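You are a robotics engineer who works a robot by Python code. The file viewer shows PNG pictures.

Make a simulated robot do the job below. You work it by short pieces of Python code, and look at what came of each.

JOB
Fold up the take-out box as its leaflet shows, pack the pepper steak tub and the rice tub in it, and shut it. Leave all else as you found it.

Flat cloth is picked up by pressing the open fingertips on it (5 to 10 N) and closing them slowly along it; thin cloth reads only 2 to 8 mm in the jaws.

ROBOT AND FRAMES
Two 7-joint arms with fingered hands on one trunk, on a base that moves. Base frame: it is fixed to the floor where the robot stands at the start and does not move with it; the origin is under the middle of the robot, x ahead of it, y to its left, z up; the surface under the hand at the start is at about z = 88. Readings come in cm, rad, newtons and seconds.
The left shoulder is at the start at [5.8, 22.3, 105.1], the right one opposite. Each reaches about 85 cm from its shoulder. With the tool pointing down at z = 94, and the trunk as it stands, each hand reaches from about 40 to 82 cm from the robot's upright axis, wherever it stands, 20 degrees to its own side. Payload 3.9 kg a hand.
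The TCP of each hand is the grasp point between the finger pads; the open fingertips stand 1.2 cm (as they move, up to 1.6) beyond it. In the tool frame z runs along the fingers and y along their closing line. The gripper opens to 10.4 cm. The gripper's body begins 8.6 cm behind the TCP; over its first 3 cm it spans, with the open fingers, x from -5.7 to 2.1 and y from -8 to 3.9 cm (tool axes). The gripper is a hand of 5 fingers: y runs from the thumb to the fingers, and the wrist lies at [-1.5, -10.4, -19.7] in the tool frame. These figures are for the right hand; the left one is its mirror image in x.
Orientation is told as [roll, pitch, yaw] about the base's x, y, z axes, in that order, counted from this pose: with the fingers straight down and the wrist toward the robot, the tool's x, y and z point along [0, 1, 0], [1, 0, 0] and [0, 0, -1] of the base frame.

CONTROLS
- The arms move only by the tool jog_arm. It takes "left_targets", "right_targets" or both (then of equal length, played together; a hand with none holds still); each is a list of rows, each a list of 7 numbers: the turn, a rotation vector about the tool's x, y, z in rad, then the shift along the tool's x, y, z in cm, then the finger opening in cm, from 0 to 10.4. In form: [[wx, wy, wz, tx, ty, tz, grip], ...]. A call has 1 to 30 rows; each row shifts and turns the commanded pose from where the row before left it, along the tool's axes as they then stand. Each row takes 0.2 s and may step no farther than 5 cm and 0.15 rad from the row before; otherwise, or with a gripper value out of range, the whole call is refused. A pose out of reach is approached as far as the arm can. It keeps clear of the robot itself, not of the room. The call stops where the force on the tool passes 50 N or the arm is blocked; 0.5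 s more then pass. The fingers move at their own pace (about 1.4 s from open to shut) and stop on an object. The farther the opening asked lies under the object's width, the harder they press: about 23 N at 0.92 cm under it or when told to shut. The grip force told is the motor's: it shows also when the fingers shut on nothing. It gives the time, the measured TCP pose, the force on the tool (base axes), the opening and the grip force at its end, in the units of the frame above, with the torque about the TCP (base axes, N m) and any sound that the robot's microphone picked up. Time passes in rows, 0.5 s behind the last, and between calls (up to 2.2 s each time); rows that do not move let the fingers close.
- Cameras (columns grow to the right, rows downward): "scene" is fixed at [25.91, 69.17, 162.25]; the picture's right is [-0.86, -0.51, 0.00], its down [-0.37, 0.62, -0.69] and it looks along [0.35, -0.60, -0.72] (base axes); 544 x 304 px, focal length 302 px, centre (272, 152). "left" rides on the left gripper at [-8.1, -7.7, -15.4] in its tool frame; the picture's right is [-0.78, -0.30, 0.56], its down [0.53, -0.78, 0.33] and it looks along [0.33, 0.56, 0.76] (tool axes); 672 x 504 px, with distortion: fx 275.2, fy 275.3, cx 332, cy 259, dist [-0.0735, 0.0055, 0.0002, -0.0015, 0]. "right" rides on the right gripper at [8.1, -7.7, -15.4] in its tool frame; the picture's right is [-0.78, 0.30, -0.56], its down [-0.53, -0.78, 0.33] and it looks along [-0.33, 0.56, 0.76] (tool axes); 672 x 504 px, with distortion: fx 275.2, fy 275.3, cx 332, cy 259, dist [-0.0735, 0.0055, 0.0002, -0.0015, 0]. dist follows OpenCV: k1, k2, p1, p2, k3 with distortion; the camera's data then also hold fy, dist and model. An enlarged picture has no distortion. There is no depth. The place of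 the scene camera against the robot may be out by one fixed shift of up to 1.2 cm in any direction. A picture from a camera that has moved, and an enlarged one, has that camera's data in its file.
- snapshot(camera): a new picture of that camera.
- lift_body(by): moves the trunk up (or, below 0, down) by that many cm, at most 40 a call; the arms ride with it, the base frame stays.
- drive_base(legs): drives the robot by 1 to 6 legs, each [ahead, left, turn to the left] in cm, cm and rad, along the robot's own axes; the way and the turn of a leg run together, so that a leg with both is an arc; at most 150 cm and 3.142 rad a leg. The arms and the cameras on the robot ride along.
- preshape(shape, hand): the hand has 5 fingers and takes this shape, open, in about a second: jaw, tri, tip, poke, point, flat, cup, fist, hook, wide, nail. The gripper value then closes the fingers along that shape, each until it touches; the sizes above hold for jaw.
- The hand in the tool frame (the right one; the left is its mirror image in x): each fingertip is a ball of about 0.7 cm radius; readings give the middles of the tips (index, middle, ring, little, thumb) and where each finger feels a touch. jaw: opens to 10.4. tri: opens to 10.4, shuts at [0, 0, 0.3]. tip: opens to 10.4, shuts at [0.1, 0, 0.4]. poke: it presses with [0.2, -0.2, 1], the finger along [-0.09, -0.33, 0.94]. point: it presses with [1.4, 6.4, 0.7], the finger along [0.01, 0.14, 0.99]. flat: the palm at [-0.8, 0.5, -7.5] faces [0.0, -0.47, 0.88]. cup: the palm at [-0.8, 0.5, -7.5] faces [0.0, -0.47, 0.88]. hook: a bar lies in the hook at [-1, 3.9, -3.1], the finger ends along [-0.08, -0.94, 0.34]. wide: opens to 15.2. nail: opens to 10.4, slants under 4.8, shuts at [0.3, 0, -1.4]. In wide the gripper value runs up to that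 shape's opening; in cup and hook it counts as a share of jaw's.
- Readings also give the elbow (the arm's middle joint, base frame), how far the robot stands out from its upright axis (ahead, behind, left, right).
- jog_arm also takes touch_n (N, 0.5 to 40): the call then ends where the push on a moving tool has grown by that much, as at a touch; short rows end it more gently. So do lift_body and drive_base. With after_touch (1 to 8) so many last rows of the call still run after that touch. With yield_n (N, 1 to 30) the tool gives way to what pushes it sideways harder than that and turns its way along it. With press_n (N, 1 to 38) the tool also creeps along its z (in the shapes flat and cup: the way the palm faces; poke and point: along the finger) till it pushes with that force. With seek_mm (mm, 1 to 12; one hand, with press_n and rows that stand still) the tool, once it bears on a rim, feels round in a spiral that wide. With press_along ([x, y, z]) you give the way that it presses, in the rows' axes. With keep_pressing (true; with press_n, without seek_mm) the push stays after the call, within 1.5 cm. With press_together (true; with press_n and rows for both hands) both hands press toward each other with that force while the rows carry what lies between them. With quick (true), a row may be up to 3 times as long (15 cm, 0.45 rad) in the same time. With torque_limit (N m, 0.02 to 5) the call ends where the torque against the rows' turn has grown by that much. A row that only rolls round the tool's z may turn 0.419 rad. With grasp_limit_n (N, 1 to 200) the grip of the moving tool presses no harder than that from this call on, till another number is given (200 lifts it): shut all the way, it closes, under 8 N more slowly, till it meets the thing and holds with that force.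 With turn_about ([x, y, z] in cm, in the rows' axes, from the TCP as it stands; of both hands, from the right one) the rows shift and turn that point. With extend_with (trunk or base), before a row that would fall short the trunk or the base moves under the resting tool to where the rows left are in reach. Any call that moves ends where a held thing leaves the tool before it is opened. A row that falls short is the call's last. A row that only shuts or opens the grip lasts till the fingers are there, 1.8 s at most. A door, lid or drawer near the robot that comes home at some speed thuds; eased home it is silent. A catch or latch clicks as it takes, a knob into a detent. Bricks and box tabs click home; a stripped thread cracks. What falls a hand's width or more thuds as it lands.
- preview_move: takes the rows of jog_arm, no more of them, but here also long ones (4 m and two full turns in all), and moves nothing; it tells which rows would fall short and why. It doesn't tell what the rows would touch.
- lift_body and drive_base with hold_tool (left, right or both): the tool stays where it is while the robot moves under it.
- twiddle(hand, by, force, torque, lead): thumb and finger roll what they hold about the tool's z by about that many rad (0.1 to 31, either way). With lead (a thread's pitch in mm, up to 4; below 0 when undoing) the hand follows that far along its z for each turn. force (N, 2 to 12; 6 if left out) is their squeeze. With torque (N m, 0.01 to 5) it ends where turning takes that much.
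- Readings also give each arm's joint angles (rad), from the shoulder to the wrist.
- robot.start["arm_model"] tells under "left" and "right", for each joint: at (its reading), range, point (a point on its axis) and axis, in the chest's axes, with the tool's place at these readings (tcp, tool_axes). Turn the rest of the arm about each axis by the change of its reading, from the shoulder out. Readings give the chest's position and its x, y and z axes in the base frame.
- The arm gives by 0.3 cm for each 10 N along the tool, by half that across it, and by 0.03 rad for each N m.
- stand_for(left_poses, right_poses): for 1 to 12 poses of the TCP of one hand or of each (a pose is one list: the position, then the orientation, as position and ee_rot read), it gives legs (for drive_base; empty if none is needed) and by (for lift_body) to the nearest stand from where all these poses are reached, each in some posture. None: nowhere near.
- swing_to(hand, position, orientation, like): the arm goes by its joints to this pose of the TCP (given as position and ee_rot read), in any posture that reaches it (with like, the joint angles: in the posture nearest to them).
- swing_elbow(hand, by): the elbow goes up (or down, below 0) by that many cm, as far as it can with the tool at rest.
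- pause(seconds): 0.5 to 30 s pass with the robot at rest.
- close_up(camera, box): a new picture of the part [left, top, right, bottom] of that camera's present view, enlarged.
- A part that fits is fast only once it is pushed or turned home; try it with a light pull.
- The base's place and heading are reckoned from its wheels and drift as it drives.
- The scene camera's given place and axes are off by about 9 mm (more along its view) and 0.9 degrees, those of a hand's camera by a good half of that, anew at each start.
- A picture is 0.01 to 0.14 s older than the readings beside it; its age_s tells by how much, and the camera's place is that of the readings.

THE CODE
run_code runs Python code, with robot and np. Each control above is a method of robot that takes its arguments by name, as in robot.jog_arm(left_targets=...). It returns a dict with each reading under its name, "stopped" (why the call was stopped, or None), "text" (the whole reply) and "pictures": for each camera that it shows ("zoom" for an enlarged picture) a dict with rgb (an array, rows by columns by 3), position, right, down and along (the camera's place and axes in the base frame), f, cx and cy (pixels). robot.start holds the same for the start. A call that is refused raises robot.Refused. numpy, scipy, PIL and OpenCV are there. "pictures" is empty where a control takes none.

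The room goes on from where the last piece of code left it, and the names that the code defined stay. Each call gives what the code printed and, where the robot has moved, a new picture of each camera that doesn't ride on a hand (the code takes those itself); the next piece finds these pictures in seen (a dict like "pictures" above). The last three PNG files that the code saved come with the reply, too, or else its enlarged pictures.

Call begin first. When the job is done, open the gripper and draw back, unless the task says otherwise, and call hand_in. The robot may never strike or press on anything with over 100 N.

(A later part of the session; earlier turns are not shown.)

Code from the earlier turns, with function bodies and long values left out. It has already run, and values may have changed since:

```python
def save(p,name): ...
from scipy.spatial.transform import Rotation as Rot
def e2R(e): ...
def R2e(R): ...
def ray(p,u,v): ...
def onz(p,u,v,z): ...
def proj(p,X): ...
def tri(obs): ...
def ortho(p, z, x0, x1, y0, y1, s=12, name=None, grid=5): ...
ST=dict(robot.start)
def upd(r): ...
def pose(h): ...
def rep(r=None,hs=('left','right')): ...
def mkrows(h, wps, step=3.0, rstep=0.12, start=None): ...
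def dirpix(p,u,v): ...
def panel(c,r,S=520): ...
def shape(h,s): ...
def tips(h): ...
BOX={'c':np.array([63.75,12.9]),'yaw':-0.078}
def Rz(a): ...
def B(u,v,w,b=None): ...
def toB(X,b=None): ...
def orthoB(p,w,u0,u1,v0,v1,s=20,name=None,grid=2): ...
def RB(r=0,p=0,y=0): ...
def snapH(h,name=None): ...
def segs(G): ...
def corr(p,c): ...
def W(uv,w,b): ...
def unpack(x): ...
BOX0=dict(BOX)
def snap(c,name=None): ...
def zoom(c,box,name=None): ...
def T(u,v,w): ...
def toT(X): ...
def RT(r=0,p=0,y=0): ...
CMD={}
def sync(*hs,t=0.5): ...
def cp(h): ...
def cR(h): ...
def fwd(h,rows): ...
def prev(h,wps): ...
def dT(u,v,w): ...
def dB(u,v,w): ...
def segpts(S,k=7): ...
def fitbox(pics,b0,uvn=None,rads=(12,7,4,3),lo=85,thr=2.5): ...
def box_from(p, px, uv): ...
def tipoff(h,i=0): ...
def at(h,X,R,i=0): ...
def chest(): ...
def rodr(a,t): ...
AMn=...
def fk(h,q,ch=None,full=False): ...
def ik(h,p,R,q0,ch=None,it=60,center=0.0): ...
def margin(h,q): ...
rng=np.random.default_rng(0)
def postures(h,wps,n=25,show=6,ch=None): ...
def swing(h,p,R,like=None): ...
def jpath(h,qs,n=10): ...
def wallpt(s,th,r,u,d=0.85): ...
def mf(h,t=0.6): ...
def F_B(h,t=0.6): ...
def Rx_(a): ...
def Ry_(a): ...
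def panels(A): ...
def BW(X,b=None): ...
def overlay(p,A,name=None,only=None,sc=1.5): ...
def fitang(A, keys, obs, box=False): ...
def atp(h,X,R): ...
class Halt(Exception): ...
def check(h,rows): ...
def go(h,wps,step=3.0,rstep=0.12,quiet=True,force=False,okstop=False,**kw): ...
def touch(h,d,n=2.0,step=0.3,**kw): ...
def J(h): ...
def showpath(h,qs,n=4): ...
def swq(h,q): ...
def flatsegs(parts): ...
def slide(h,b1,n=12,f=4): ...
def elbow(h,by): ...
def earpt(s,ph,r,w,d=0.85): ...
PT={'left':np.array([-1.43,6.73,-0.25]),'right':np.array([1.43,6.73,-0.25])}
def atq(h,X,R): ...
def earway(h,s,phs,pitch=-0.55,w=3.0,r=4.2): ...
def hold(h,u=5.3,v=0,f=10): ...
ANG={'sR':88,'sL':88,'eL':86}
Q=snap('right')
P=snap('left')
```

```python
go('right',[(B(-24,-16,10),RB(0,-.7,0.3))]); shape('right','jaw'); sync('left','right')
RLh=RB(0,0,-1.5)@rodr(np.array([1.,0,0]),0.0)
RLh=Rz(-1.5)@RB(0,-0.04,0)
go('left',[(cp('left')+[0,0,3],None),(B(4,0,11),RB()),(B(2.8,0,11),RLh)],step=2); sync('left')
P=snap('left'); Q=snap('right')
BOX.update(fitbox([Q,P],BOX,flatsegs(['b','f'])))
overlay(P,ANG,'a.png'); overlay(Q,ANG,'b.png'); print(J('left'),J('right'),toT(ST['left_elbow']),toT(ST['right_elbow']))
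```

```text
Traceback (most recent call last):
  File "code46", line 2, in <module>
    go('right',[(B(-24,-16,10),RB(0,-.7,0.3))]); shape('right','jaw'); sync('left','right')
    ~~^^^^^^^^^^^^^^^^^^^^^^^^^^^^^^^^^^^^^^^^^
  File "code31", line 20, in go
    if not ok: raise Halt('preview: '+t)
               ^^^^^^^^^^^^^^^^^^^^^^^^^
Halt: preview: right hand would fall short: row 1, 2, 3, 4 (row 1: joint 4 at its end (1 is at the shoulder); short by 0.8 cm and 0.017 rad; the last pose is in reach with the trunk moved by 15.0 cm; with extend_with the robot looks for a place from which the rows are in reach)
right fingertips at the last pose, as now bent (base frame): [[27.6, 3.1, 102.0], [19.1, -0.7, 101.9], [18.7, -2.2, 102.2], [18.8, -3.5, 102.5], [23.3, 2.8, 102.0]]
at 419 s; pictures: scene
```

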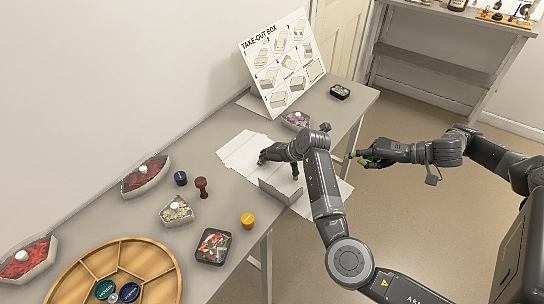

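```python
RLh=Rz(-1.5)@RB(0,-0.04,0)
def chs(du=0,dv=0,dz=0):
    c,R=chest(); return c+dT(du,dv,dz),R
for du in (0,4,8):
    q,e=ik('left',B(2.8,0,1.3),RLh,J('left'),chs(du),center=.5); print(du,q,round(e,2))
print(check('left',mkrows('left',[(cp('left')+[0,0,3],None),(B(4,0,11),RB()),(B(2.8,0,11),RLh),(B(2.8,0,1.3),RLh)],start=CMD['left'])))
print(ST['chest position'],ST['chest axes'],ST['trunk travel left (down, up)'])
```

```text
0 [ 1.79 -0.17 -0.98  0.03  1.65 -1.49 -1.38] 2.54
4 [ 1.66  0.05 -1.01  0.58  1.66 -1.47 -1.08] 0.0
8 [ 1.58  0.2  -1.04  0.97  1.67 -1.43 -0.87] 0.0
(False, 'left hand would fall short: row 15, 16, 17 (row 15: the arm is stretched; short by 0.0 cm and 0.105 rad; the last pose is in reach with the trunk moved by -10.0 cm; with extend_with the robot looks for a place from which the rows are in reach)\nleft fingertips at the last pose, as now bent (base frame): [[51.1, 7.2, 88.5], [52.8, 7.0, 88.4], [54.4, 6.9, 88.7], [56.0, 7.2, 90.6], [52.5, 18.9, 88.3]]')
[-14.21, 18.43, 105.32] [[0.9823, -0.0716, -0.1733], [0.0729, 0.9973, 0.001], [0.1728, -0.0136, 0.9849]] [-17.1, 22.1]
at 421 s; pictures: scene
```

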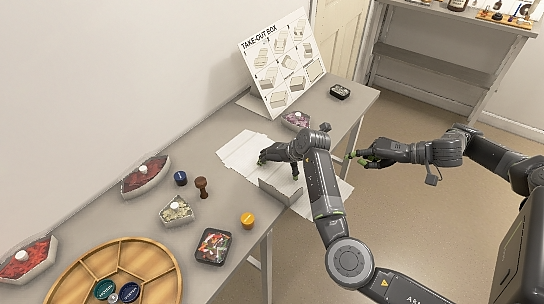

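```python
go('right',[atq('right',B(-11,-22,9),RB(0,-.7,0.9))]); shape('right','jaw'); sync('left','right')
go('left',[(cp('left')+[0,0,3],None),(B(4,0,11),RB())],step=2)
r=upd(robot.drive_base(legs=[[6,0,0]],hold_tool='both')); rep(r); sync('left','right')
go('left',[(B(2.8,0,11),RLh)],step=2); sync('left')
P=snap('left'); Q=snap('right')
BOX.update(fitbox([Q,P],BOX,flatsegs(['b','f'])))
overlay(P,ANG,'a.png'); overlay(Q,ANG,'b.png'); print(J('left'),J('right'),toT(ST['left_elbow']),toT(ST['right_elbow']))
```

```text
t=432.8
  left p=[53.19 13.15 98.22] e=[0.0, -0.013, -0.144] F=[0.4 0.4 0.1] w=9.78 g=0.1
  right p=[ 32.38 -11.22  92.86] e=[-0.006, -0.694, 0.758] F=[0.  0.9 1. ] w=10.09 g=0.1
fit n=64 med=0.39  T(u,v)=[-14.65  -0.32] dyaw=-0.064
[ 1.76  0.04 -0.84  0.65  1.56 -1.63 -0.94] [ 1.11  1.68 -1.11  2.17  2.88 -0.32 -1.42] [-36.13  21.87  18.81] [-68.29 -56.07  18.82]
at 438 s; pictures: scene, a.png, b.png
```

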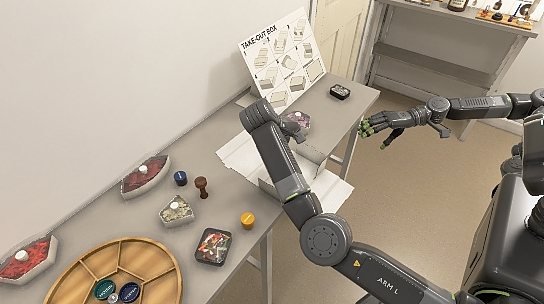

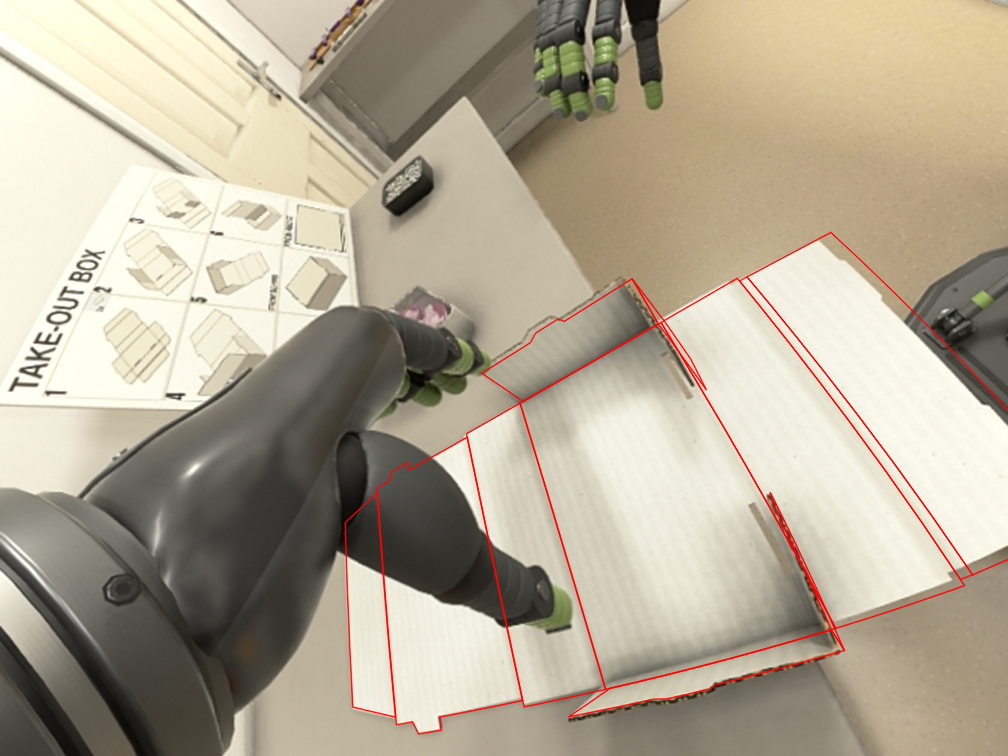

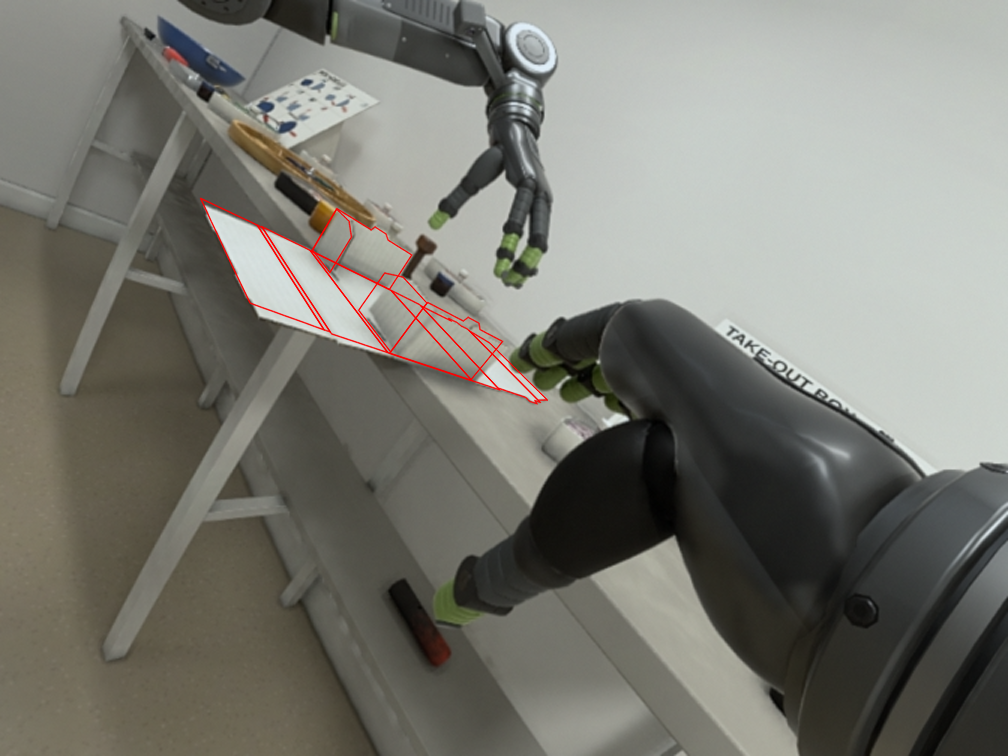

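```python
fitang(dict(ANG,f1=-3),['f1'],[(P,'base',3,522/1.5,403/1.5),(P,'base',1,605/1.5,690/1.5),(P,'b1',1,525/1.5,705/1.5),(P,'f3',2,822/1.5,242/1.5),(Q,'f3',2,260/1.5,318/1.5)][1:],box=False)
BOX.update(fitbox([Q,P],BOX,flatsegs(['b'])))
RLh=Rz(-1.5)@RB(0,-0.04,0)
import io,contextlib
def quiet_touch(*a,**k):
    with contextlib.redirect_stdout(io.StringIO()): return touch(*a,**k)
def hold2(h,p,R,f):
    go(h,[(p+[0,0,4],R),(p+[0,0,.9],R)],step=1)
    quiet_touch(h,[0,0,-1.6],n=2,step=0.2)
    r=go(h,[(None,None,None,12)],press_n=f,keep_pressing=True)
    print('hold',toB(pose(h)[0]),r[h+'_contact_force'],r.get(h+'_touch'),toT(ST[h+'_elbow']))
hold2('left',B(2.8,0,1.25),RLh,17)
def jawF(h,X,R,g):  # place the middle fingertip at X
    sx=1 if h=='right' else -1
    return (np.array(X)-R@np.array([-1.1*sx,min(5.9,g/2+0.72),0.4]),R,g)
VR=-1.8
wA0=[jawF('right',B(-14,-16,-3),RB(0,-1.0,0.8),10.4),jawF('right',B(-13.2,-7,-3),RB(0,-1.0,0.8),10.4)]
wA=[jawF('right',B(-13.5,-6.5,0.4),RB(0,-1.0,0.8),10.4),jawF('right',B(-13.0,-5,4.6),RB(0,-1.0,0.6),10.4),jawF('right',B(-9.9,-3,7.75),RB(0,-1.0,0.25),6),jawF('right',B(-5.8,VR,8.8),RB(0,-1.0,0),4.2)]
def rollpose(al,r=3.2,wt=3.0,ut=-6.8):
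    a=np.radians(al); f=np.array([-5.4,5.6])+r*np.array([-np.cos(a),np.sin(a)])-0.85*np.array([np.sin(a),np.cos(a)])
    t=np.array([ut,wt]); d=f-t; g=np.linalg.norm(d)-1.5
    return jawF('right',B(f[0],VR,f[1]),RB(0,-np.arctan2(d[1],d[0]),0),float(max(0,g)))
wB=[rollpose(135,wt=3.6,ut=-7),rollpose(160,wt=3.4),rollpose(180,wt=3.2),rollpose(205,wt=3.0),rollpose(225,wt=2.9),rollpose(250,wt=2.6),rollpose(270,wt=2.4)]
elbow('right',-14)
print(check('right',mkrows('right',wA0+wA+wB,start=CMD['right'])))
```

```text
{'f1': -4.0} res [  0.  -1.  -1.   1.   5.  -1. -10.  -3.] 
fit n=62 med=0.26  T(u,v)=[-14.63  -0.56] dyaw=-0.052
hold [2.88 0.1  1.22] [0.4, 3.8, 17.3] [None, [0.8, 6.16, 1.04], None, None, [-0.46, -6.7, 0.68]] [-36.68  24.19  12.09]
[ 2.61  1.74 -2.45  2.17  2.31 -0.43 -0.9 ] [-68.99 -55.69  12.26]
(False, 'right hand would fall short: row 1, 2, 3, 4, 5, 6, 7, 8, 9, 10, 11, 12, 13, 14, 15, 16 (row 1: joint 3, 5 at its end (1 is at the shoulder); short by 0.7 cm and 0.017 rad; another posture of the arm reaches the last pose; with extend_with the robot looks for a place from which the rows are in reach)\nright fingertips at the last pose, as now bent (base frame): [[49.3, 13.2, 90.5], [49.1, 11.5, 90.4], [49.0, 9.8, 90.8], [48.4, 8.4, 92.7], [37.5, 14.3, 90.6]]')
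at 451 s; pictures: scene
```

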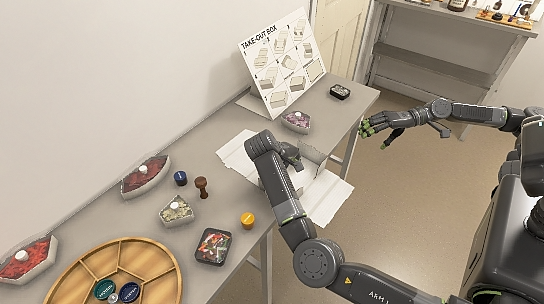

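```python
def dense(wps,n=3):
    out=[wps[0]]
    for a,b in zip(wps[:-1],wps[1:]):
        for t in np.linspace(0,1,n+1)[1:]:
            out.append((a[0]*(1-t)+b[0]*t,a[1]@Rot.from_rotvec(Rot.from_matrix(a[1].T@b[1]).as_rotvec()*t).as_matrix()))
    return out
def family(h,p,R,n=40,ch=None):
    rg=AMn[h]['rg']; out=[]
    for s in range(n):
        q,e=ik(h,p,R,rng.uniform(rg[:,0],rg[:,1]),ch)
        if e<.1: out.append(q)
    return out
res=postures('right',dense(wA0+wA+wB,2),n=30)
for m,s,qs in res[:2]:
    for q in qs[::3]: print(q,toT(fk('right',q,None,True)[2][3]).round(0))
    print()
```

```text
at 451 s; pictures: none, as the robot has not moved
```

```python
for i,w in enumerate(wA0+wA+wB):
    fam=family('right',w[0],w[1],n=16)
    sh=fk('right',J('right'),None,True)[2][1]; wr=w[0]+w[1]@np.array([-1.5,-10.4,-19.7])
    print(i,len(fam),'dist',np.linalg.norm(wr-sh).round(1),toT(wr).round(0),max([margin('right',q) for q in fam]+[-1]).__round__(2))
print(toT(sh))
```

```text
0 8 dist 31.7 [-48. -34.  -6.] 0.29
1 11 dist 30.9 [-47. -25.  -6.] 0.26
2 7 dist 28.3 [-47. -24.  -2.] 0.17
3 11 dist 24.1 [-50. -19.   2.] 0.02
4 8 dist 26.6 [-49.  -8.   7.] 0.11
5 4 dist 33.4 [-45.  -1.   9.] 0.36
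6 5 dist 34.8 [-43.  -1.   9.] 0.38
7 6 dist 35.3 [-41.  -1.  12.] 0.36
8 6 dist 36.4 [-39.  -1.  15.] 0.31
9 5 dist 38.4 [-37.  -2.  18.] 0.23
10 8 dist 40.6 [-34.  -2.  20.] 0.51
11 4 dist 42.6 [-32.  -2.  22.] 0.47
12 3 dist 43.7 [-31.  -2.  23.] 0.55
[-68.24 -23.45  16.31]
at 451 s; pictures: none, as the robot has not moved
```

```python
Rp=RB(0,-1.0,0.95)
wA0=[jawF('right',B(-14,-17,2),Rp,10.4),jawF('right',B(-14.5,-14,-3),Rp,10.4),jawF('right',B(-13.8,-6.8,-3),Rp,10.4)]
wA=[jawF('right',B(-14.0,-6.5,0.4),Rp,10.4),jawF('right',B(-13.6,-6,4.4),Rp,10.4),jawF('right',B(-10.8,-6,7.4),Rp,10.4)]
res1=postures('right',dense(wA0+wA,2),n=30)
wA2=[jawF('right',B(-15,-3,4.0),RB(0,-1.0,0.05),4.2),jawF('right',B(-13.2,VR,4.7),RB(0,-1.0,0),4.2),jawF('right',B(-9.9,VR,7.75),RB(0,-1.0,0),4.2),jawF('right',B(-5.8,VR,8.8),RB(0,-1.0,0),4.2)]
res2=postures('right',dense(wA2+wB,1),n=30)
print(J('right'))
```

```text
m=0.17 s=16 [-0.19  0.99  0.04  2.21 -0.59  0.38  1.53] -> [ 0.75  1.11 -0.91  2.3  -0.53 -0.16  1.63] elbowT [-72. -51.  -1.] [-58. -52.   3.]
m=0.17 s=5 [ 0.12  1.43 -0.53  2.21  0.82  0.45  0.24] -> [ 0.48  0.94 -0.55  2.3   0.78 -0.2   0.22] elbowT [-66. -56.  11.] [-60. -49.  -2.]
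m=0.17 s=6 [-0.12  0.62  0.22  2.21  1.96 -0.69 -1.12] -> [ 0.26  0.51 -0.15  2.3   1.23 -0.64 -0.45] elbowT [-74. -43. -10.] [-63. -39. -12.]
m=0.17 s=29 [ 0.17 -0.05  0.58  2.21  1.54 -1.46 -0.97] -> [ 0.26 -0.02  0.14  2.3   1.18 -1.17 -0.7 ] elbowT [-67. -23. -16.] [-63. -23. -16.]
m=0.16 s=7 [-0.1   1.34 -0.26  2.21 -2.55 -0.38 -2.69] -> [ 0.52  0.98 -0.62  2.3  -2.57  0.16 -2.7 ] elbowT [-68. -55.   8.] [-60. -50.  -1.]
m=0.13 s=13 [ 1.92  1.46 -2.44  2.21  1.11  0.62  0.01] -> [ 1.7   1.16 -2.    2.3   1.94  0.51 -0.66] elbowT [-63. -56.  16.] [-53. -52.  15.]
[ 2.61  1.74 -2.45  2.17  2.31 -0.43 -0.9 ]
at 451 s; pictures: none, as the robot has not moved
```

```python
def track(h,wps,q,ch=None,verbose=True):
    out=[]
    for i,w in enumerate(wps):
        q,e=ik(h,w[0],w[1],q,ch,it=40,center=.3); out.append(q)
        if verbose: print(i,q,round(e,2),toT(fk(h,q,ch,True)[2][3]).round(0))
    return out
qs=track('right',(wA2+wB)[::-1],np.array([1.6,0.3,-1.3,1.7,0.8,-1.5,1.2]))
```

```text
0 [ 1.75  0.31 -1.38  1.74  0.96 -1.68  1.4 ] 0.0 [-36. -31.  17.]
1 [ 1.77  0.33 -1.42  1.79  0.89 -1.66  1.45] 0.0 [-36. -31.  17.]
2 [ 1.79  0.34 -1.48  1.88  0.75 -1.66  1.53] 0.0 [-37. -32.  18.]
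3 [ 1.82  0.34 -1.58  1.96  0.59 -1.67  1.64] 0.0 [-37. -32.  19.]
4 [ 1.89  0.32 -1.75  2.04  0.41 -1.71  1.81] 0.0 [-37. -31.  20.]
5 [ 1.97  0.26 -1.92  2.09  0.29 -1.78  1.97] 0.0 [-37. -30.  23.]
6 [ 2.02  0.16 -2.1   2.11  0.16 -1.91  2.13] 0.0 [-37. -27.  24.]
7 [ 2.18  0.04 -2.22  2.16  0.32 -1.95  2.35] 0.0 [-38. -23.  29.]
8 [ 2.35 -0.2  -2.33  2.24  0.6  -1.96  2.68] 0.0 [-41. -15.  33.]
9 [ 2.34 -0.37 -2.38  2.27  0.75 -2.01  2.88] 0.43 [-43. -10.  32.]
10 [ 2.35 -0.4  -2.43  2.36  0.76 -2.01  3.  ] 1.53 [-43.  -9.  32.]
at 451 s; pictures: none, as the robot has not moved
```

```python
def stand_ch(du,dv,dyaw,dz=0):
    c,R=chest(); x,y,hd=ST['robot x, y, heading']; o=np.array([x,y,0])
    return o+dT(du,dv,dz)+Rz(dyaw)@(c-o),Rz(dyaw)@R
def mkA(y0=0.6,y1=0.2):
    return [jawF('right',B(-15.5,-5,-3),RB(0,-1.0,y0),10.4),jawF('right',B(-14.5,-4,0.4),RB(0,-1.0,y0),10.4),jawF('right',B(-13.4,-3,4.6),RB(0,-1.0,(y0+y1)/2),8),jawF('right',B(-10,VR,7.75),RB(0,-1.0,y1),5),jawF('right',B(-5.8,VR,8.8),RB(0,-1.0,y1/2),4.2)]
path=mkA(0.4,0.15)+wB
out=[]
for du in (0,-3,-6):
  for dv in (0,8,16):
    for dy in (0,-0.25,-0.5):
        ch=stand_ch(du,dv,dy)
        ql,el=ik('left',B(2.8,0,1.25),RLh,J('left'),ch,it=30,center=.3)
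        if el>.1 or ql[3]<0.5: continue
        q=np.array([1.5,0.5,-1.0,1.7,0.9,-1.5,1.1]); mm=9;ok=True;qs=[]
        for w in path[::-1]:
            q,e=ik('right',w[0],w[1],q,ch,it=22,center=.3); qs.append(q)
            mm=min(mm,margin('right',q)); ok&=e<.2
            if not ok: break
        if ok: print(du,dv,dy,'L',round(margin('left',ql),2),round(ql[3],2),'R',round(mm,2),qs[0],qs[-1])
```

```text
0 0 0 L 0.5 0.8 R 0.02 [ 1.66  0.29 -1.27  1.74  0.87 -1.76  1.34] [ 1.31  0.61 -2.19  2.36 -0.94 -1.68  1.83]
0 0 -0.25 L 0.49 1.21 R 0.22 [ 1.64 -0.04 -1.25  1.49  0.81 -1.67  1.18] [ 1.39  0.4  -2.16  2.23 -0.84 -1.5   1.89]
0 0 -0.5 L 0.53 1.49 R 0.07 [ 1.71 -0.33 -1.32  1.22  0.88 -1.49  1.06] [ 1.49  0.16 -2.19  2.09 -0.77 -1.36  2.  ]
0 8 -0.25 L 0.56 1.1 R 0.11 [ 1.6   0.18 -1.2   1.64  0.84 -1.66  1.1 ] [ 1.22  0.79 -1.97  2.29 -1.02 -1.16  1.9 ]
0 8 -0.5 L 0.56 1.41 R 0.27 [ 1.65 -0.13 -1.26  1.37  0.87 -1.51  0.97] [ 1.28  0.55 -1.94  2.14 -0.95 -0.98  1.93]
0 16 -0.25 L 0.53 0.88 R 0.07 [ 1.56  0.38 -1.14  1.72  0.88 -1.62  0.98] [ 0.88  1.1  -1.52  2.28 -1.19 -0.78  2.04]
0 16 -0.5 L 0.6 1.26 R 0.25 [ 1.61  0.05 -1.2   1.46  0.89 -1.5   0.85] [ 0.88  0.81 -1.39  2.12 -1.07 -0.49  1.9 ]
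-3 0 -0.25 L 0.48 1.02 R 0.3 [ 1.65 -0.07 -1.24  1.35  0.8  -1.6   1.1 ] [ 1.4   0.42 -2.1   2.16 -0.81 -1.4   1.91]
-3 0 -0.5 L 0.5 1.33 R 0.01 [ 1.73 -0.4  -1.32  1.04  0.89 -1.42  0.97] [ 1.47  0.17 -2.12  2.01 -0.76 -1.25  2.  ]
-3 8 -0.25 L 0.55 0.88 R 0.19 [ 1.61  0.13 -1.2   1.5   0.83 -1.6   1.02] [ 1.18  0.78 -1.84  2.22 -0.97 -1.05  1.89]
-3 8 -0.5 L 0.54 1.25 R 0.21 [ 1.68 -0.19 -1.27  1.21  0.88 -1.44  0.9 ] [ 1.29  0.51 -1.89  2.06 -0.92 -0.92  1.95]
-3 16 -0.25 L 0.44 0.58 R 0.16 [ 1.58  0.33 -1.15  1.59  0.87 -1.56  0.92] [ 0.86  1.04 -1.42  2.2  -1.14 -0.7   2.02]
-3 16 -0.5 L 0.6 1.09 R 0.35 [ 1.63 -0.02 -1.21  1.29  0.89 -1.43  0.78] [ 0.86  0.73 -1.31  2.04 -1.01 -0.42  1.84]
-6 0 -0.25 L 0.48 0.76 R 0.28 [ 1.67 -0.12 -1.25  1.19  0.81 -1.52  1.02] [ 1.38  0.42 -2.02  2.08 -0.79 -1.3   1.92]
-6 8 -0.25 L 0.53 0.56 R 0.29 [ 1.63  0.09 -1.2   1.35  0.82 -1.54  0.95] [ 1.15  0.75 -1.74  2.14 -0.94 -0.96  1.89]
-6 8 -0.5 L 0.53 1.06 R 0.14 [ 1.71 -0.26 -1.27  1.01  0.91 -1.36  0.81] [ 1.31  0.46 -1.87  1.96 -0.9  -0.87  1.99]
-6 16 -0.5 L 0.59 0.88 R 0.31 [ 1.66 -0.09 -1.21  1.11  0.91 -1.36  0.7 ] [ 0.87  0.66 -1.27  1.94 -0.97 -0.36  1.81]
at 451 s; pictures: none, as the robot has not moved
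```

```python
sync('left')
go('left',[(cp('left')+[0,0,10],None)],step=1.5); sync('left')
def drive_to(xy,hd,hold=None):
    x,y,h0=ST['robot x, y, heading']; dh=hd-h0; d=np.array(xy)[:2]-[x,y]
    # arc: the way is along the robot's own axes while it turns
    if abs(dh)<1e-3: loc=Rz(-h0)[:2,:2]@d
    else: loc=Rz(-h0-dh/2)[:2,:2]@d*(dh/2)/np.sin(dh/2)
    kw={'hold_tool':hold} if hold else {}
    r=upd(robot.drive_base(legs=[[float(loc[0]),float(loc[1]),float(dh)]],**kw)); rep(r); sync('left','right')
    print('robot T',toT([*ST['robot x, y, heading'][:2],0])[:2],ST['robot x, y, heading'][2]-BOX0['yaw'])
x,y,hd=ST['robot x, y, heading']
drive_to(np.array([x,y])+dT(-3,14,0)[:2],hd-0.45,'left')
P=snap('left'); BOX.update(fitbox([P],BOX,flatsegs(['b'])))
overlay(P,dict(ANG,f1=-3),'a.png'); print(J('left'),J('right'),toT(ST['right_position']))
```

```text
t=459.9
  left p=[52.16 13.03 98.23] e=[0.004, -0.036, -1.648] F=[0.2 0.5 0.2] w=9.76 g=0.1
  right p=[ 13.79 -12.88  92.7 ] e=[-0.006, -0.693, 0.309] F=[ 0.1  0.9 -0.9] w=10.09 g=0.1
robot T [-77.39  12.81] -0.431072982141223
fit n=37 med=0.19  T(u,v)=[-14.52  -1.04] dyaw=-0.055
[ 1.67  0.43 -0.81  0.99  1.49 -1.56 -0.62] [ 2.6   1.75 -2.44  2.18  2.31 -0.44 -0.89] [-47.42 -29.88   4.72]
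at 461 s; pictures: scene, a.png
```

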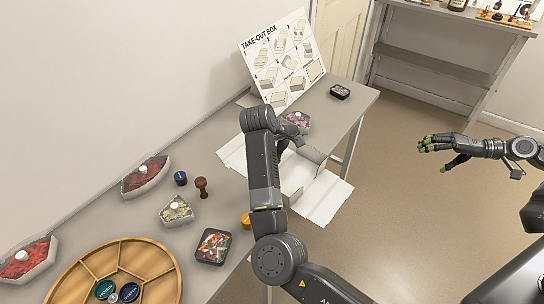

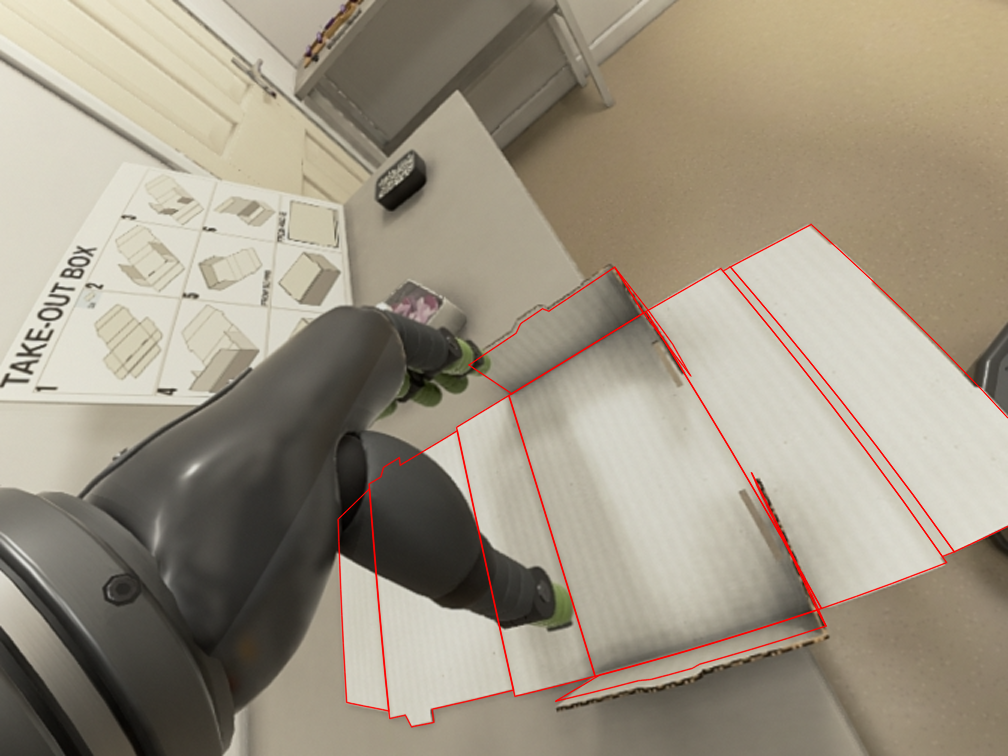

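```python
RLh=Rz(-1.5)@RB(0,-0.04,0)
hold2('left',B(2.8,0,1.25),RLh,17)
wB=[rollpose(135,wt=3.6,ut=-7),rollpose(160,wt=3.4),rollpose(180,wt=3.2),rollpose(205,wt=3.0),rollpose(225,wt=2.9),rollpose(250,wt=2.6),rollpose(270,wt=2.4)]
wA=mkA(0.3,0.1)
w0=jawF('right',B(-21,-14,-3),RB(0,-1.0,0.3),10.4)
qs=track('right',([w0]+wA+wB)[::-1],np.array([1.63,-0.02,-1.21,1.29,0.89,-1.43,0.78]))
qT=qs[-1]; q0=J('right')
showpath('right',[q0,qT],10)
```

```text
hold [ 2.66 -0.18  1.25] [1.0, -0.6, 15.2] [None, [0.92, 6.22, 1.12], None, None, [-0.4, -6.39, 0.84]] [-30.7   29.68  10.03]
0 [ 1.61  0.02 -1.22  1.34  0.87 -1.45  0.84] 0.0 [-52. -22.  14.]
1 [ 1.6   0.05 -1.23  1.41  0.8  -1.41  0.89] 0.0 [-52. -23.  13.]
2 [ 1.57  0.09 -1.26  1.53  0.66 -1.35  0.98] 0.0 [-53. -25.  12.]
3 [ 1.54  0.14 -1.3   1.65  0.47 -1.29  1.09] 0.0 [-54. -26.  11.]
4 [ 1.48  0.19 -1.35  1.76  0.2  -1.24  1.22] 0.0 [-55. -27.   9.]
5 [ 1.42  0.22 -1.38  1.82 -0.05 -1.21  1.32] 0.0 [-56. -28.   7.]
6 [ 1.34  0.25 -1.43  1.86 -0.36 -1.18  1.44] 0.0 [-57. -28.   5.]
7 [ 1.33  0.31 -1.44  1.94 -0.37 -1.15  1.44] 0.0 [-58. -30.   5.]
8 [ 1.28  0.39 -1.47  2.1  -0.42 -1.17  1.45] 0.0 [-61. -31.   4.]
9 [ 1.18  0.56 -1.53  2.2  -0.59 -1.03  1.55] 0.0 [-66. -35.   2.]
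10 [ 1.08  0.68 -1.56  2.14 -0.82 -0.81  1.73] 0.0 [-71. -36.   1.]
11 [ 0.99  0.71 -1.57  2.09 -0.98 -0.78  1.83] 0.0 [-73. -36.  -1.]
12 [ 0.92  1.05 -1.53  2.19 -1.27 -0.66  2.16] 0.0 [-82. -40.   4.]
tcp [-49. -31.  -0.] cam [-65. -28.  10.] wr [-66. -39.  13.] el [-96. -40.  15.]
tcp [-49. -33.  -4.] cam [-64. -28.   7.] wr [-64. -38.  11.] el [-94. -40.  16.]
tcp [-49. -34.  -7.] cam [-62. -27.   5.] wr [-63. -36.  10.] el [-92. -41.  17.]
tcp [-48. -35.  -9.] cam [-61. -26.   2.] wr [-62. -35.   8.] el [-90. -42.  17.]
tcp [-46. -35. -11.] cam [-59. -25.  -1.] wr [-61. -33.   6.] el [-88. -42.  16.]
tcp [-44. -33. -12.] cam [-58. -23.  -3.] wr [-60. -31.   4.] el [-86. -42.  15.]
tcp [-42. -30. -12.] cam [-57. -20.  -5.] wr [-60. -29.   1.] el [-84. -42.  13.]
tcp [-40. -25. -11.] cam [-56. -17.  -6.] wr [-60. -26.  -1.] el [-83. -42.  10.]
tcp [-39. -19. -10.] cam [-57. -13.  -6.] wr [-60. -23.  -4.] el [-82. -41.   7.]
tcp [-40. -14.  -8.] cam [-59. -10.  -6.] wr [-61. -21.  -6.] el [-82. -40.   4.]
at 470 s; pictures: scene
```

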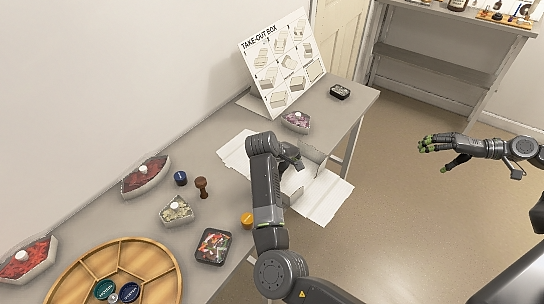

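```python
for t in (0.33,0.66,1.0): swq('right',q0*(1-t)+qT*t)
print(check('right',mkrows('right',[w0]+wA+wB,start=CMD['right'])))
Q=snap('right'); overlay(Q,dict(ANG,f1=-3),'a.png');
```

```text
t=474.6
  right p=[ 11.87 -17.27  79.98] e=[-0.204, -0.181, 0.203] F=[ 0.   0.4 -0.6] w=10.09 g=0.0
  | left_still pressing with: 17
  | left_touch: [-, [0.92, 6.16, 1.2], -, -, [-0.4, -6.48, 0.81]]
[ 2.25  1.52 -2.36  2.19  1.16 -0.5   0.07] [-91.95 -40.89  17.12]
t=477.4
  right p=[ 18.36 -14.58  75.65] e=[-0.375, -0.369, 0.165] F=[-0.1 -0.6 -0.4] w=10.09 g=0.1
  | left_still pressing with: 17
  | left_touch: [-, [0.95, 6.13, 1.14], -, -, [-0.43, -6.41, 0.78]]
[ 1.44  1.29 -1.8   2.18 -0.03 -0.57  1.09] [-85.26 -42.06  13.27]
t=480.5
  right p=[22.82  2.75 79.91] e=[0.004, -1.002, 0.148] F=[ 0.1 -0.1 -0.6] w=10.09 g=0.1
  | left_still pressing with: 17
  | left_touch: [-, [0.93, 6.31, 1.05], -, -, [-0.37, -6.41, 0.83]]
[ 0.96  1.06 -1.58  2.2  -1.26 -0.69  2.16] [-81.49 -40.11   4.27]
(True, 'every row is in reach\nright fingertips at the last pose, as now bent (base frame): [[49.2, 12.7, 90.5], [49.1, 11.0, 90.4], [48.9, 9.3, 90.8], [48.3, 7.9, 92.7], [37.4, 13.8, 90.6]]')
at 481 s; pictures: scene, a.png
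```

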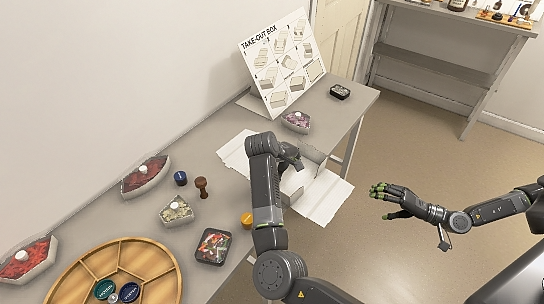

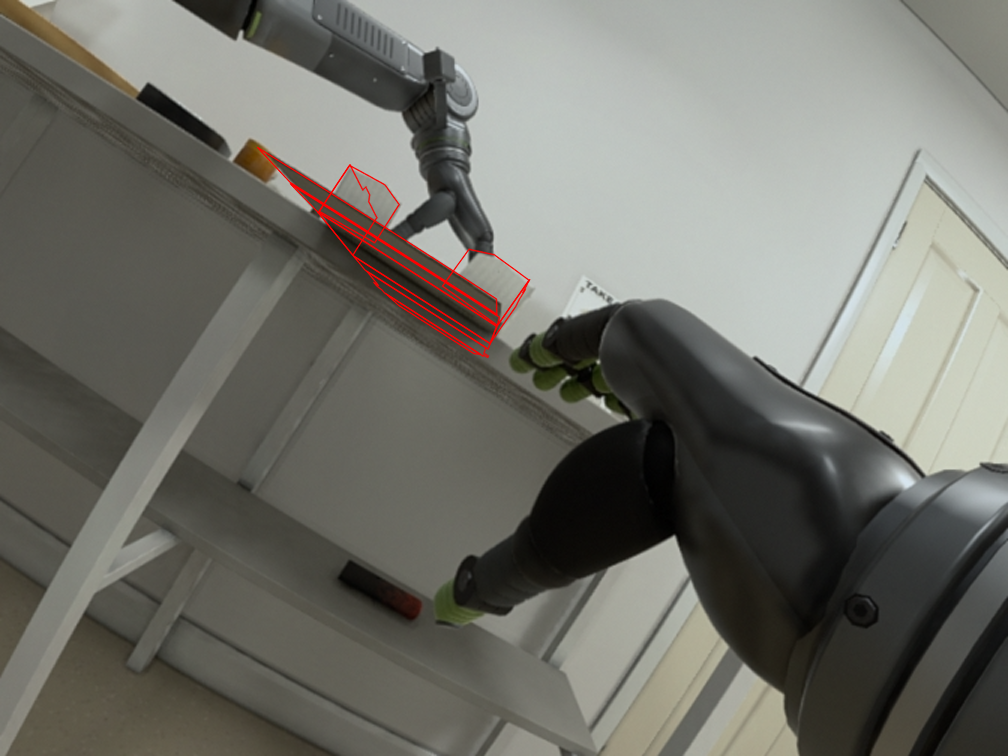

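```python
wIn=jawF('right',B(-15.0,-5,-3.2),RB(0,-1.0,0.3),10.4)
go('right',[jawF('right',B(-20,-6,-3.2),RB(0,-1.0,0.3),10.4),wIn],step=1,touch_n=6)
for i,w in enumerate(wA[1:]):
    r=go('right',[w],step=0.5,rstep=0.04,touch_n=10)
    print(i,F_B('right'),toB(tips('right')[1]),toB(tips('right')[4]),ST['right_width'],r.get('right_touch'),ST['left_contact_force'])
    if i==1: P=snap('left'); overlay(P,dict(ANG,f1=30,f2=12,f3=10),'c.png',sc=1)
P=snap('left'); Q=snap('right')
overlay(P,dict(ANG,f1=90,f2=12,f3=10),'a.png'); overlay(Q,dict(ANG,f1=90,f2=12,f3=10),'b.png',sc=1);
```

```text
0 [-0.46 -0.13 -0.22] [-14.64  -4.17   0.4 ] [-21.26  -5.04  -9.53] 10.15 [None, [-1.2, 7.2, -2.82], None, None, None] [1.1, -0.7, 17.9]
1 [-0.58 -0.01 -0.08] [-13.64  -2.98   4.68] [-18.99  -2.95  -3.28] 7.89 [None, [-1.36, 6.52, -0.77], None, None, None] [0.7, 0.0, 17.5]
2 [-0.9   0.15  0.24] [-10.11  -1.79   7.88] [-13.83  -1.1    2.44] 5.01 [None, [-1.15, 5.08, -0.22], None, None, None] [1.2, -0.5, 17.2]
3 [-0.93  0.05 -0.1 ] [-5.91 -1.71  8.76] [-9.01 -0.9   3.89] 4.2 [[0.39, 2.86, 1.24], None, None, None, None] [-0.5, -2.9, 18.1]
at 504 s; pictures: scene, c.png, a.png, b.png
```

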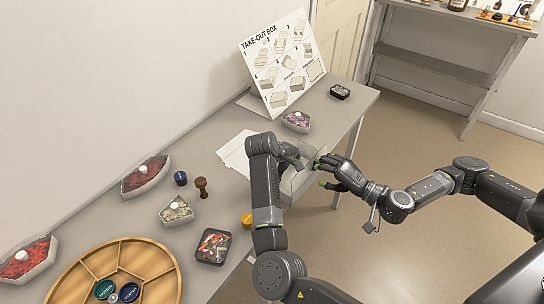

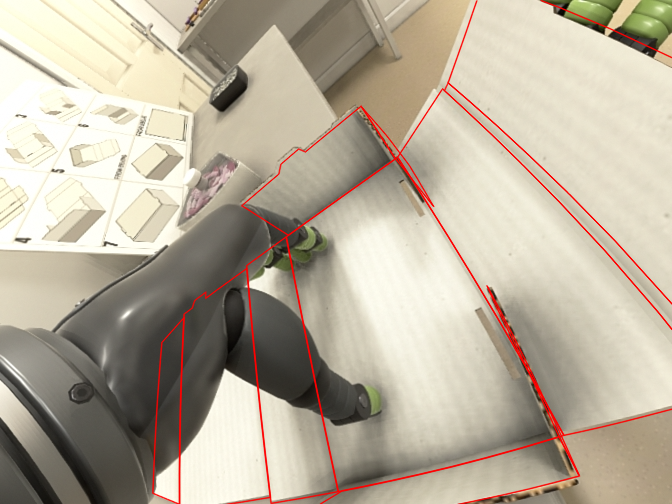

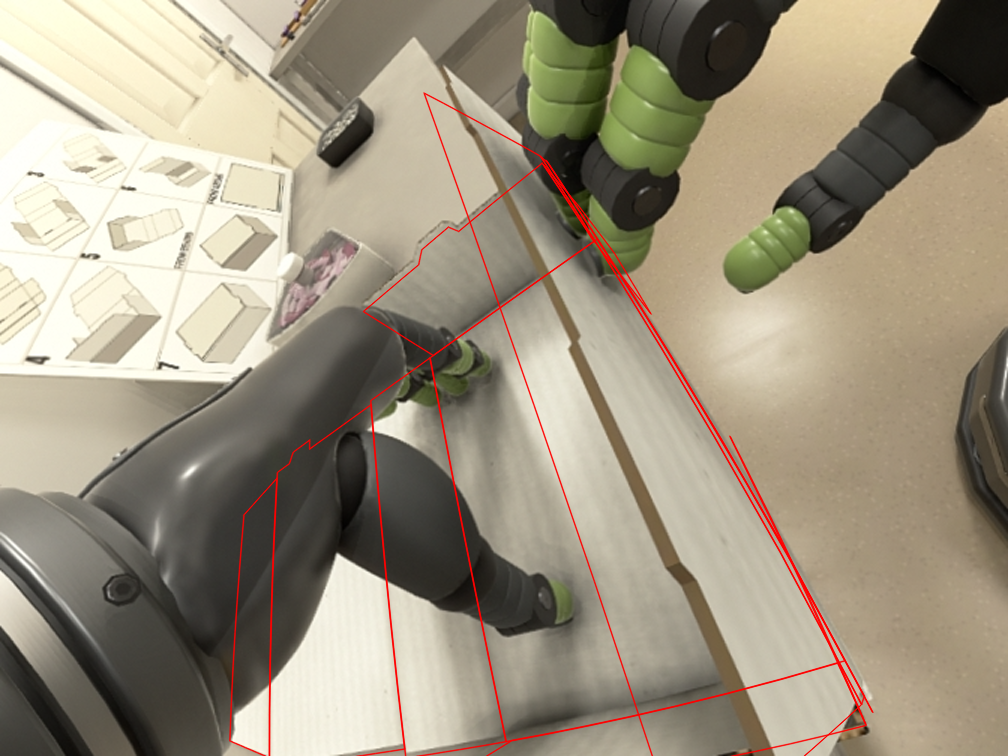

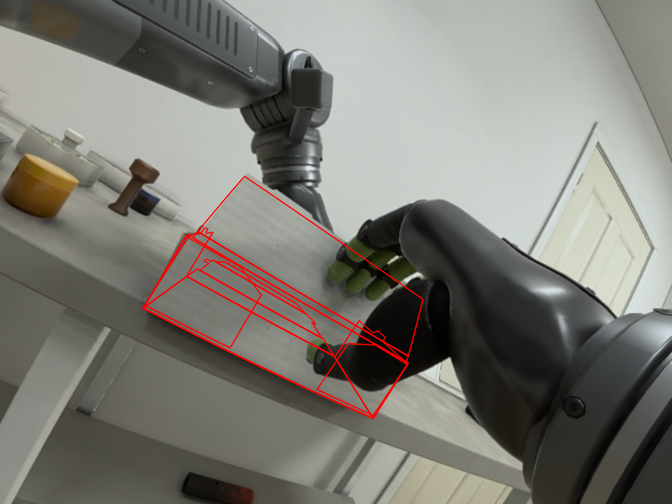

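```python
def st(h,r,idx=(1,4)): print(F_B(h),[toB(tips(h)[i]) for i in idx],ST[h+'_width'],ST[h+'_grip_force'],r.get(h+'_touch'),J(h))
for i,w in enumerate(wB[:3]):
    r=go('right',[w],step=0.4,rstep=0.03,touch_n=14); st('right',r)
P=snap('left'); Q=snap('right')
A_=dict(ANG,f1=90,f2=60,f3=30)
overlay(P,A_,'a.png',only=['f3','base']); overlay(Q,A_,'b.png',only=['f1','f3']);
```

```text
[-1.76 -0.16  2.3 ] [array([-3.8 , -1.69,  8.53]), array([-7.09, -0.57,  3.77])] 4.37 0.0 [None, [-0.69, 2.68, 1.06], None, None, None] [ 1.35  0.26 -1.42  1.88 -0.35 -1.19  1.43]
[-0.9   0.09  2.47] [array([-2.9 , -1.86,  7.51]), array([-7.01, -0.73,  3.48])] 4.27 0.1 [None, [-0.99, 2.77, 1.16], None, None, None] [ 1.44  0.23 -1.38  1.84 -0.04 -1.22  1.32]
[-2.27 -0.25  5.15] [array([-2.41, -1.66,  6.73]), array([-6.99, -0.71,  3.54])] 4.17 0.1 [None, [-1.1, 2.61, 1.03], None, None, None] [ 1.49  0.2  -1.34  1.78  0.21 -1.25  1.22]
at 515 s; pictures: scene, a.png, b.png
```

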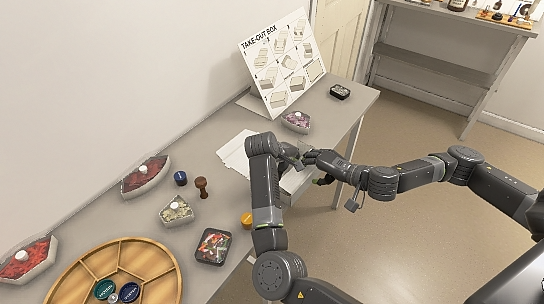

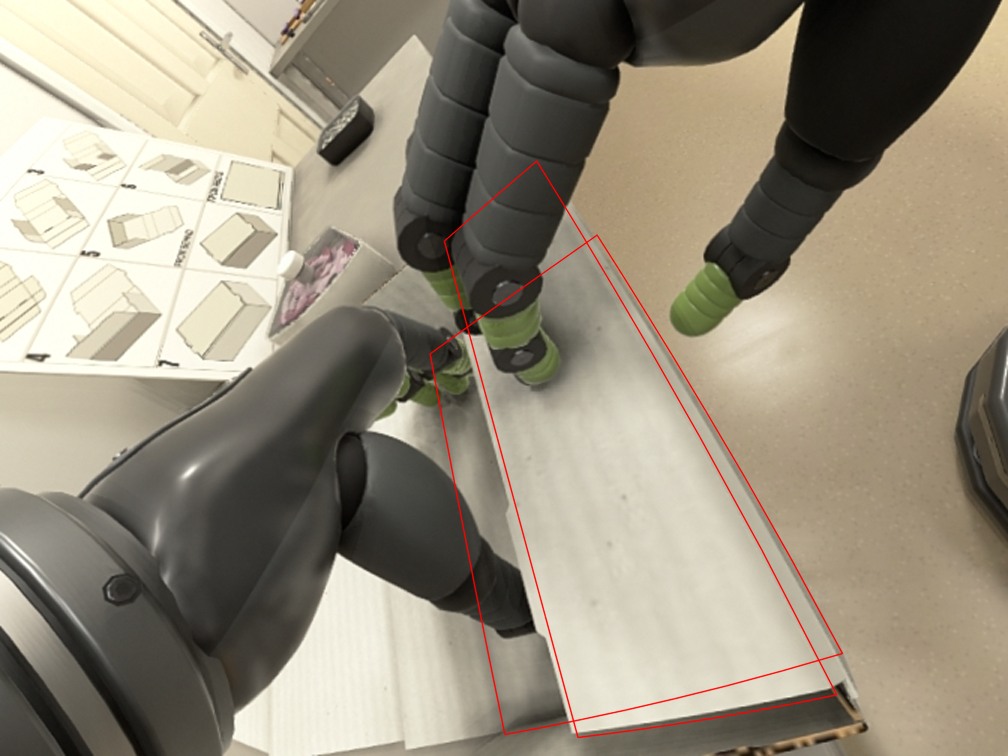

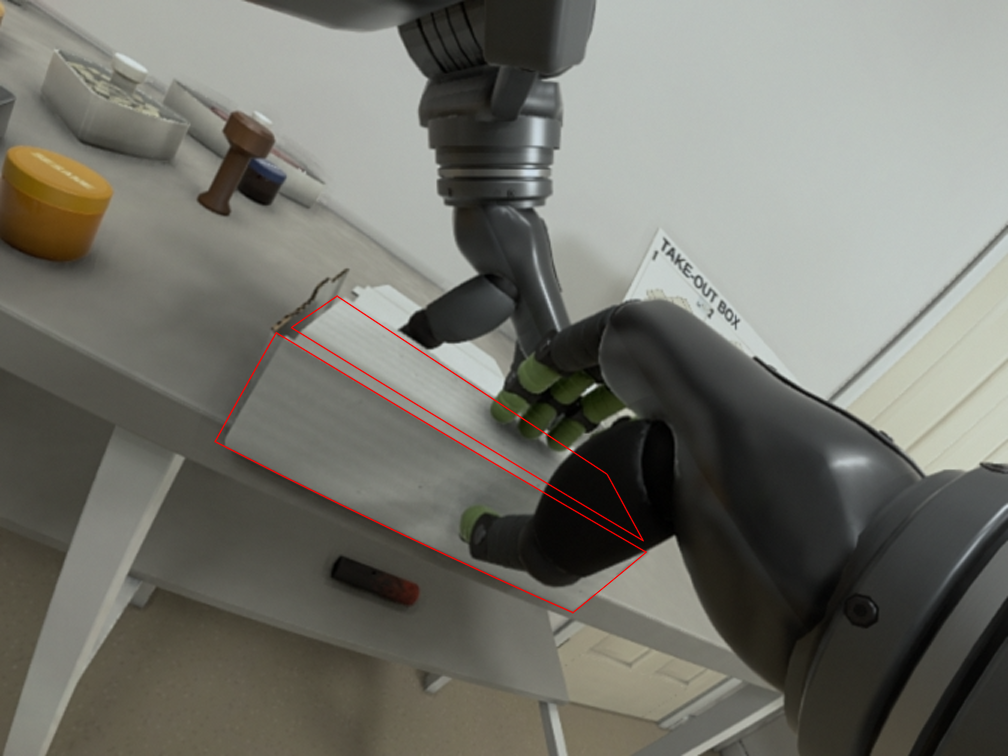

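```python
for i,w in enumerate(wB[3:5]):
    r=go('right',[w],step=0.3,rstep=0.025,touch_n=16); st('right',r)
P=snap('left'); Q=snap('right')
A_=dict(ANG,f1=90,f2=85,f3=50)
overlay(P,A_,'a.png',only=['f3','base']); overlay(Q,A_,'b.png',only=['f1','f3']);
```

```text
[ 0.37 -0.14  1.74] [array([-2.38, -1.71,  5.16]), array([-7.07, -0.56,  3.25])] 3.45 0.0 [None, [-1.31, 2.05, 0.95], None, None, None] [ 1.56  0.16 -1.31  1.67  0.49 -1.3   1.1 ]
t=522.3 STOP:stopped in row 7 (right hand): the held thing left the tool; the commanded pose is now the measured one
  right p=[44.32 12.96 91.91] e=[0.001, -0.242, -0.147] F=[0.7 0.3 1.2] w=3.01 g=0.1
  | left_still pressing with: 17
  | left_touch: [-, [0.92, 6.19, 1.2], -, -, [-0.4, -6.45, 0.76]]
  | right_touch: [[0.64, 1.73, 0.73], [-1.17, 1.66, 0.65], -, -, -]
  | right joints allow a turn about the tool's z of: [1.571, -1.92]
  | stopped in row 7 (right hand): the held thing left the tool; the commanded pose is now the measured one
Traceback (most recent call last):
  File "code60", line 3, in <module>
    r=go('right',[w],step=0.3,rstep=0.025,touch_n=16); st('right',r)
  File "code31", line 31, in go
    raise Halt('stopped')
Halt: stopped
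at 522 s; pictures: scene
```

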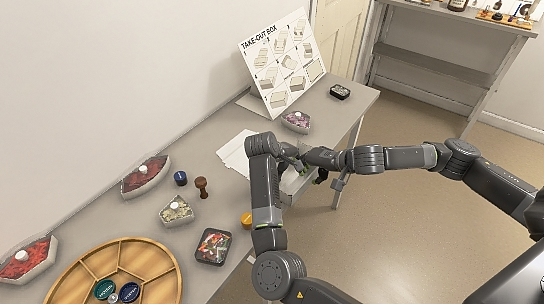

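```python
st('right',ST)
P=snap('left'); Q=snap('right')
A_=dict(ANG,f1=90,f2=85,f3=50)
overlay(P,A_,'a.png',only=['f3','base']); overlay(Q,A_,'b.png',only=['f1','f3']);
```

```text
[1.15 0.3  1.15] [array([-2.66, -1.77,  4.13]), array([-6.9 , -0.52,  3.17])] 2.91 0.0 [[0.55, 1.58, 0.72], [-1.1, 1.62, 0.57], None, None, None] [ 1.6   0.11 -1.27  1.55  0.67 -1.36  1.  ]
at 525 s; pictures: scene, a.png, b.png
```

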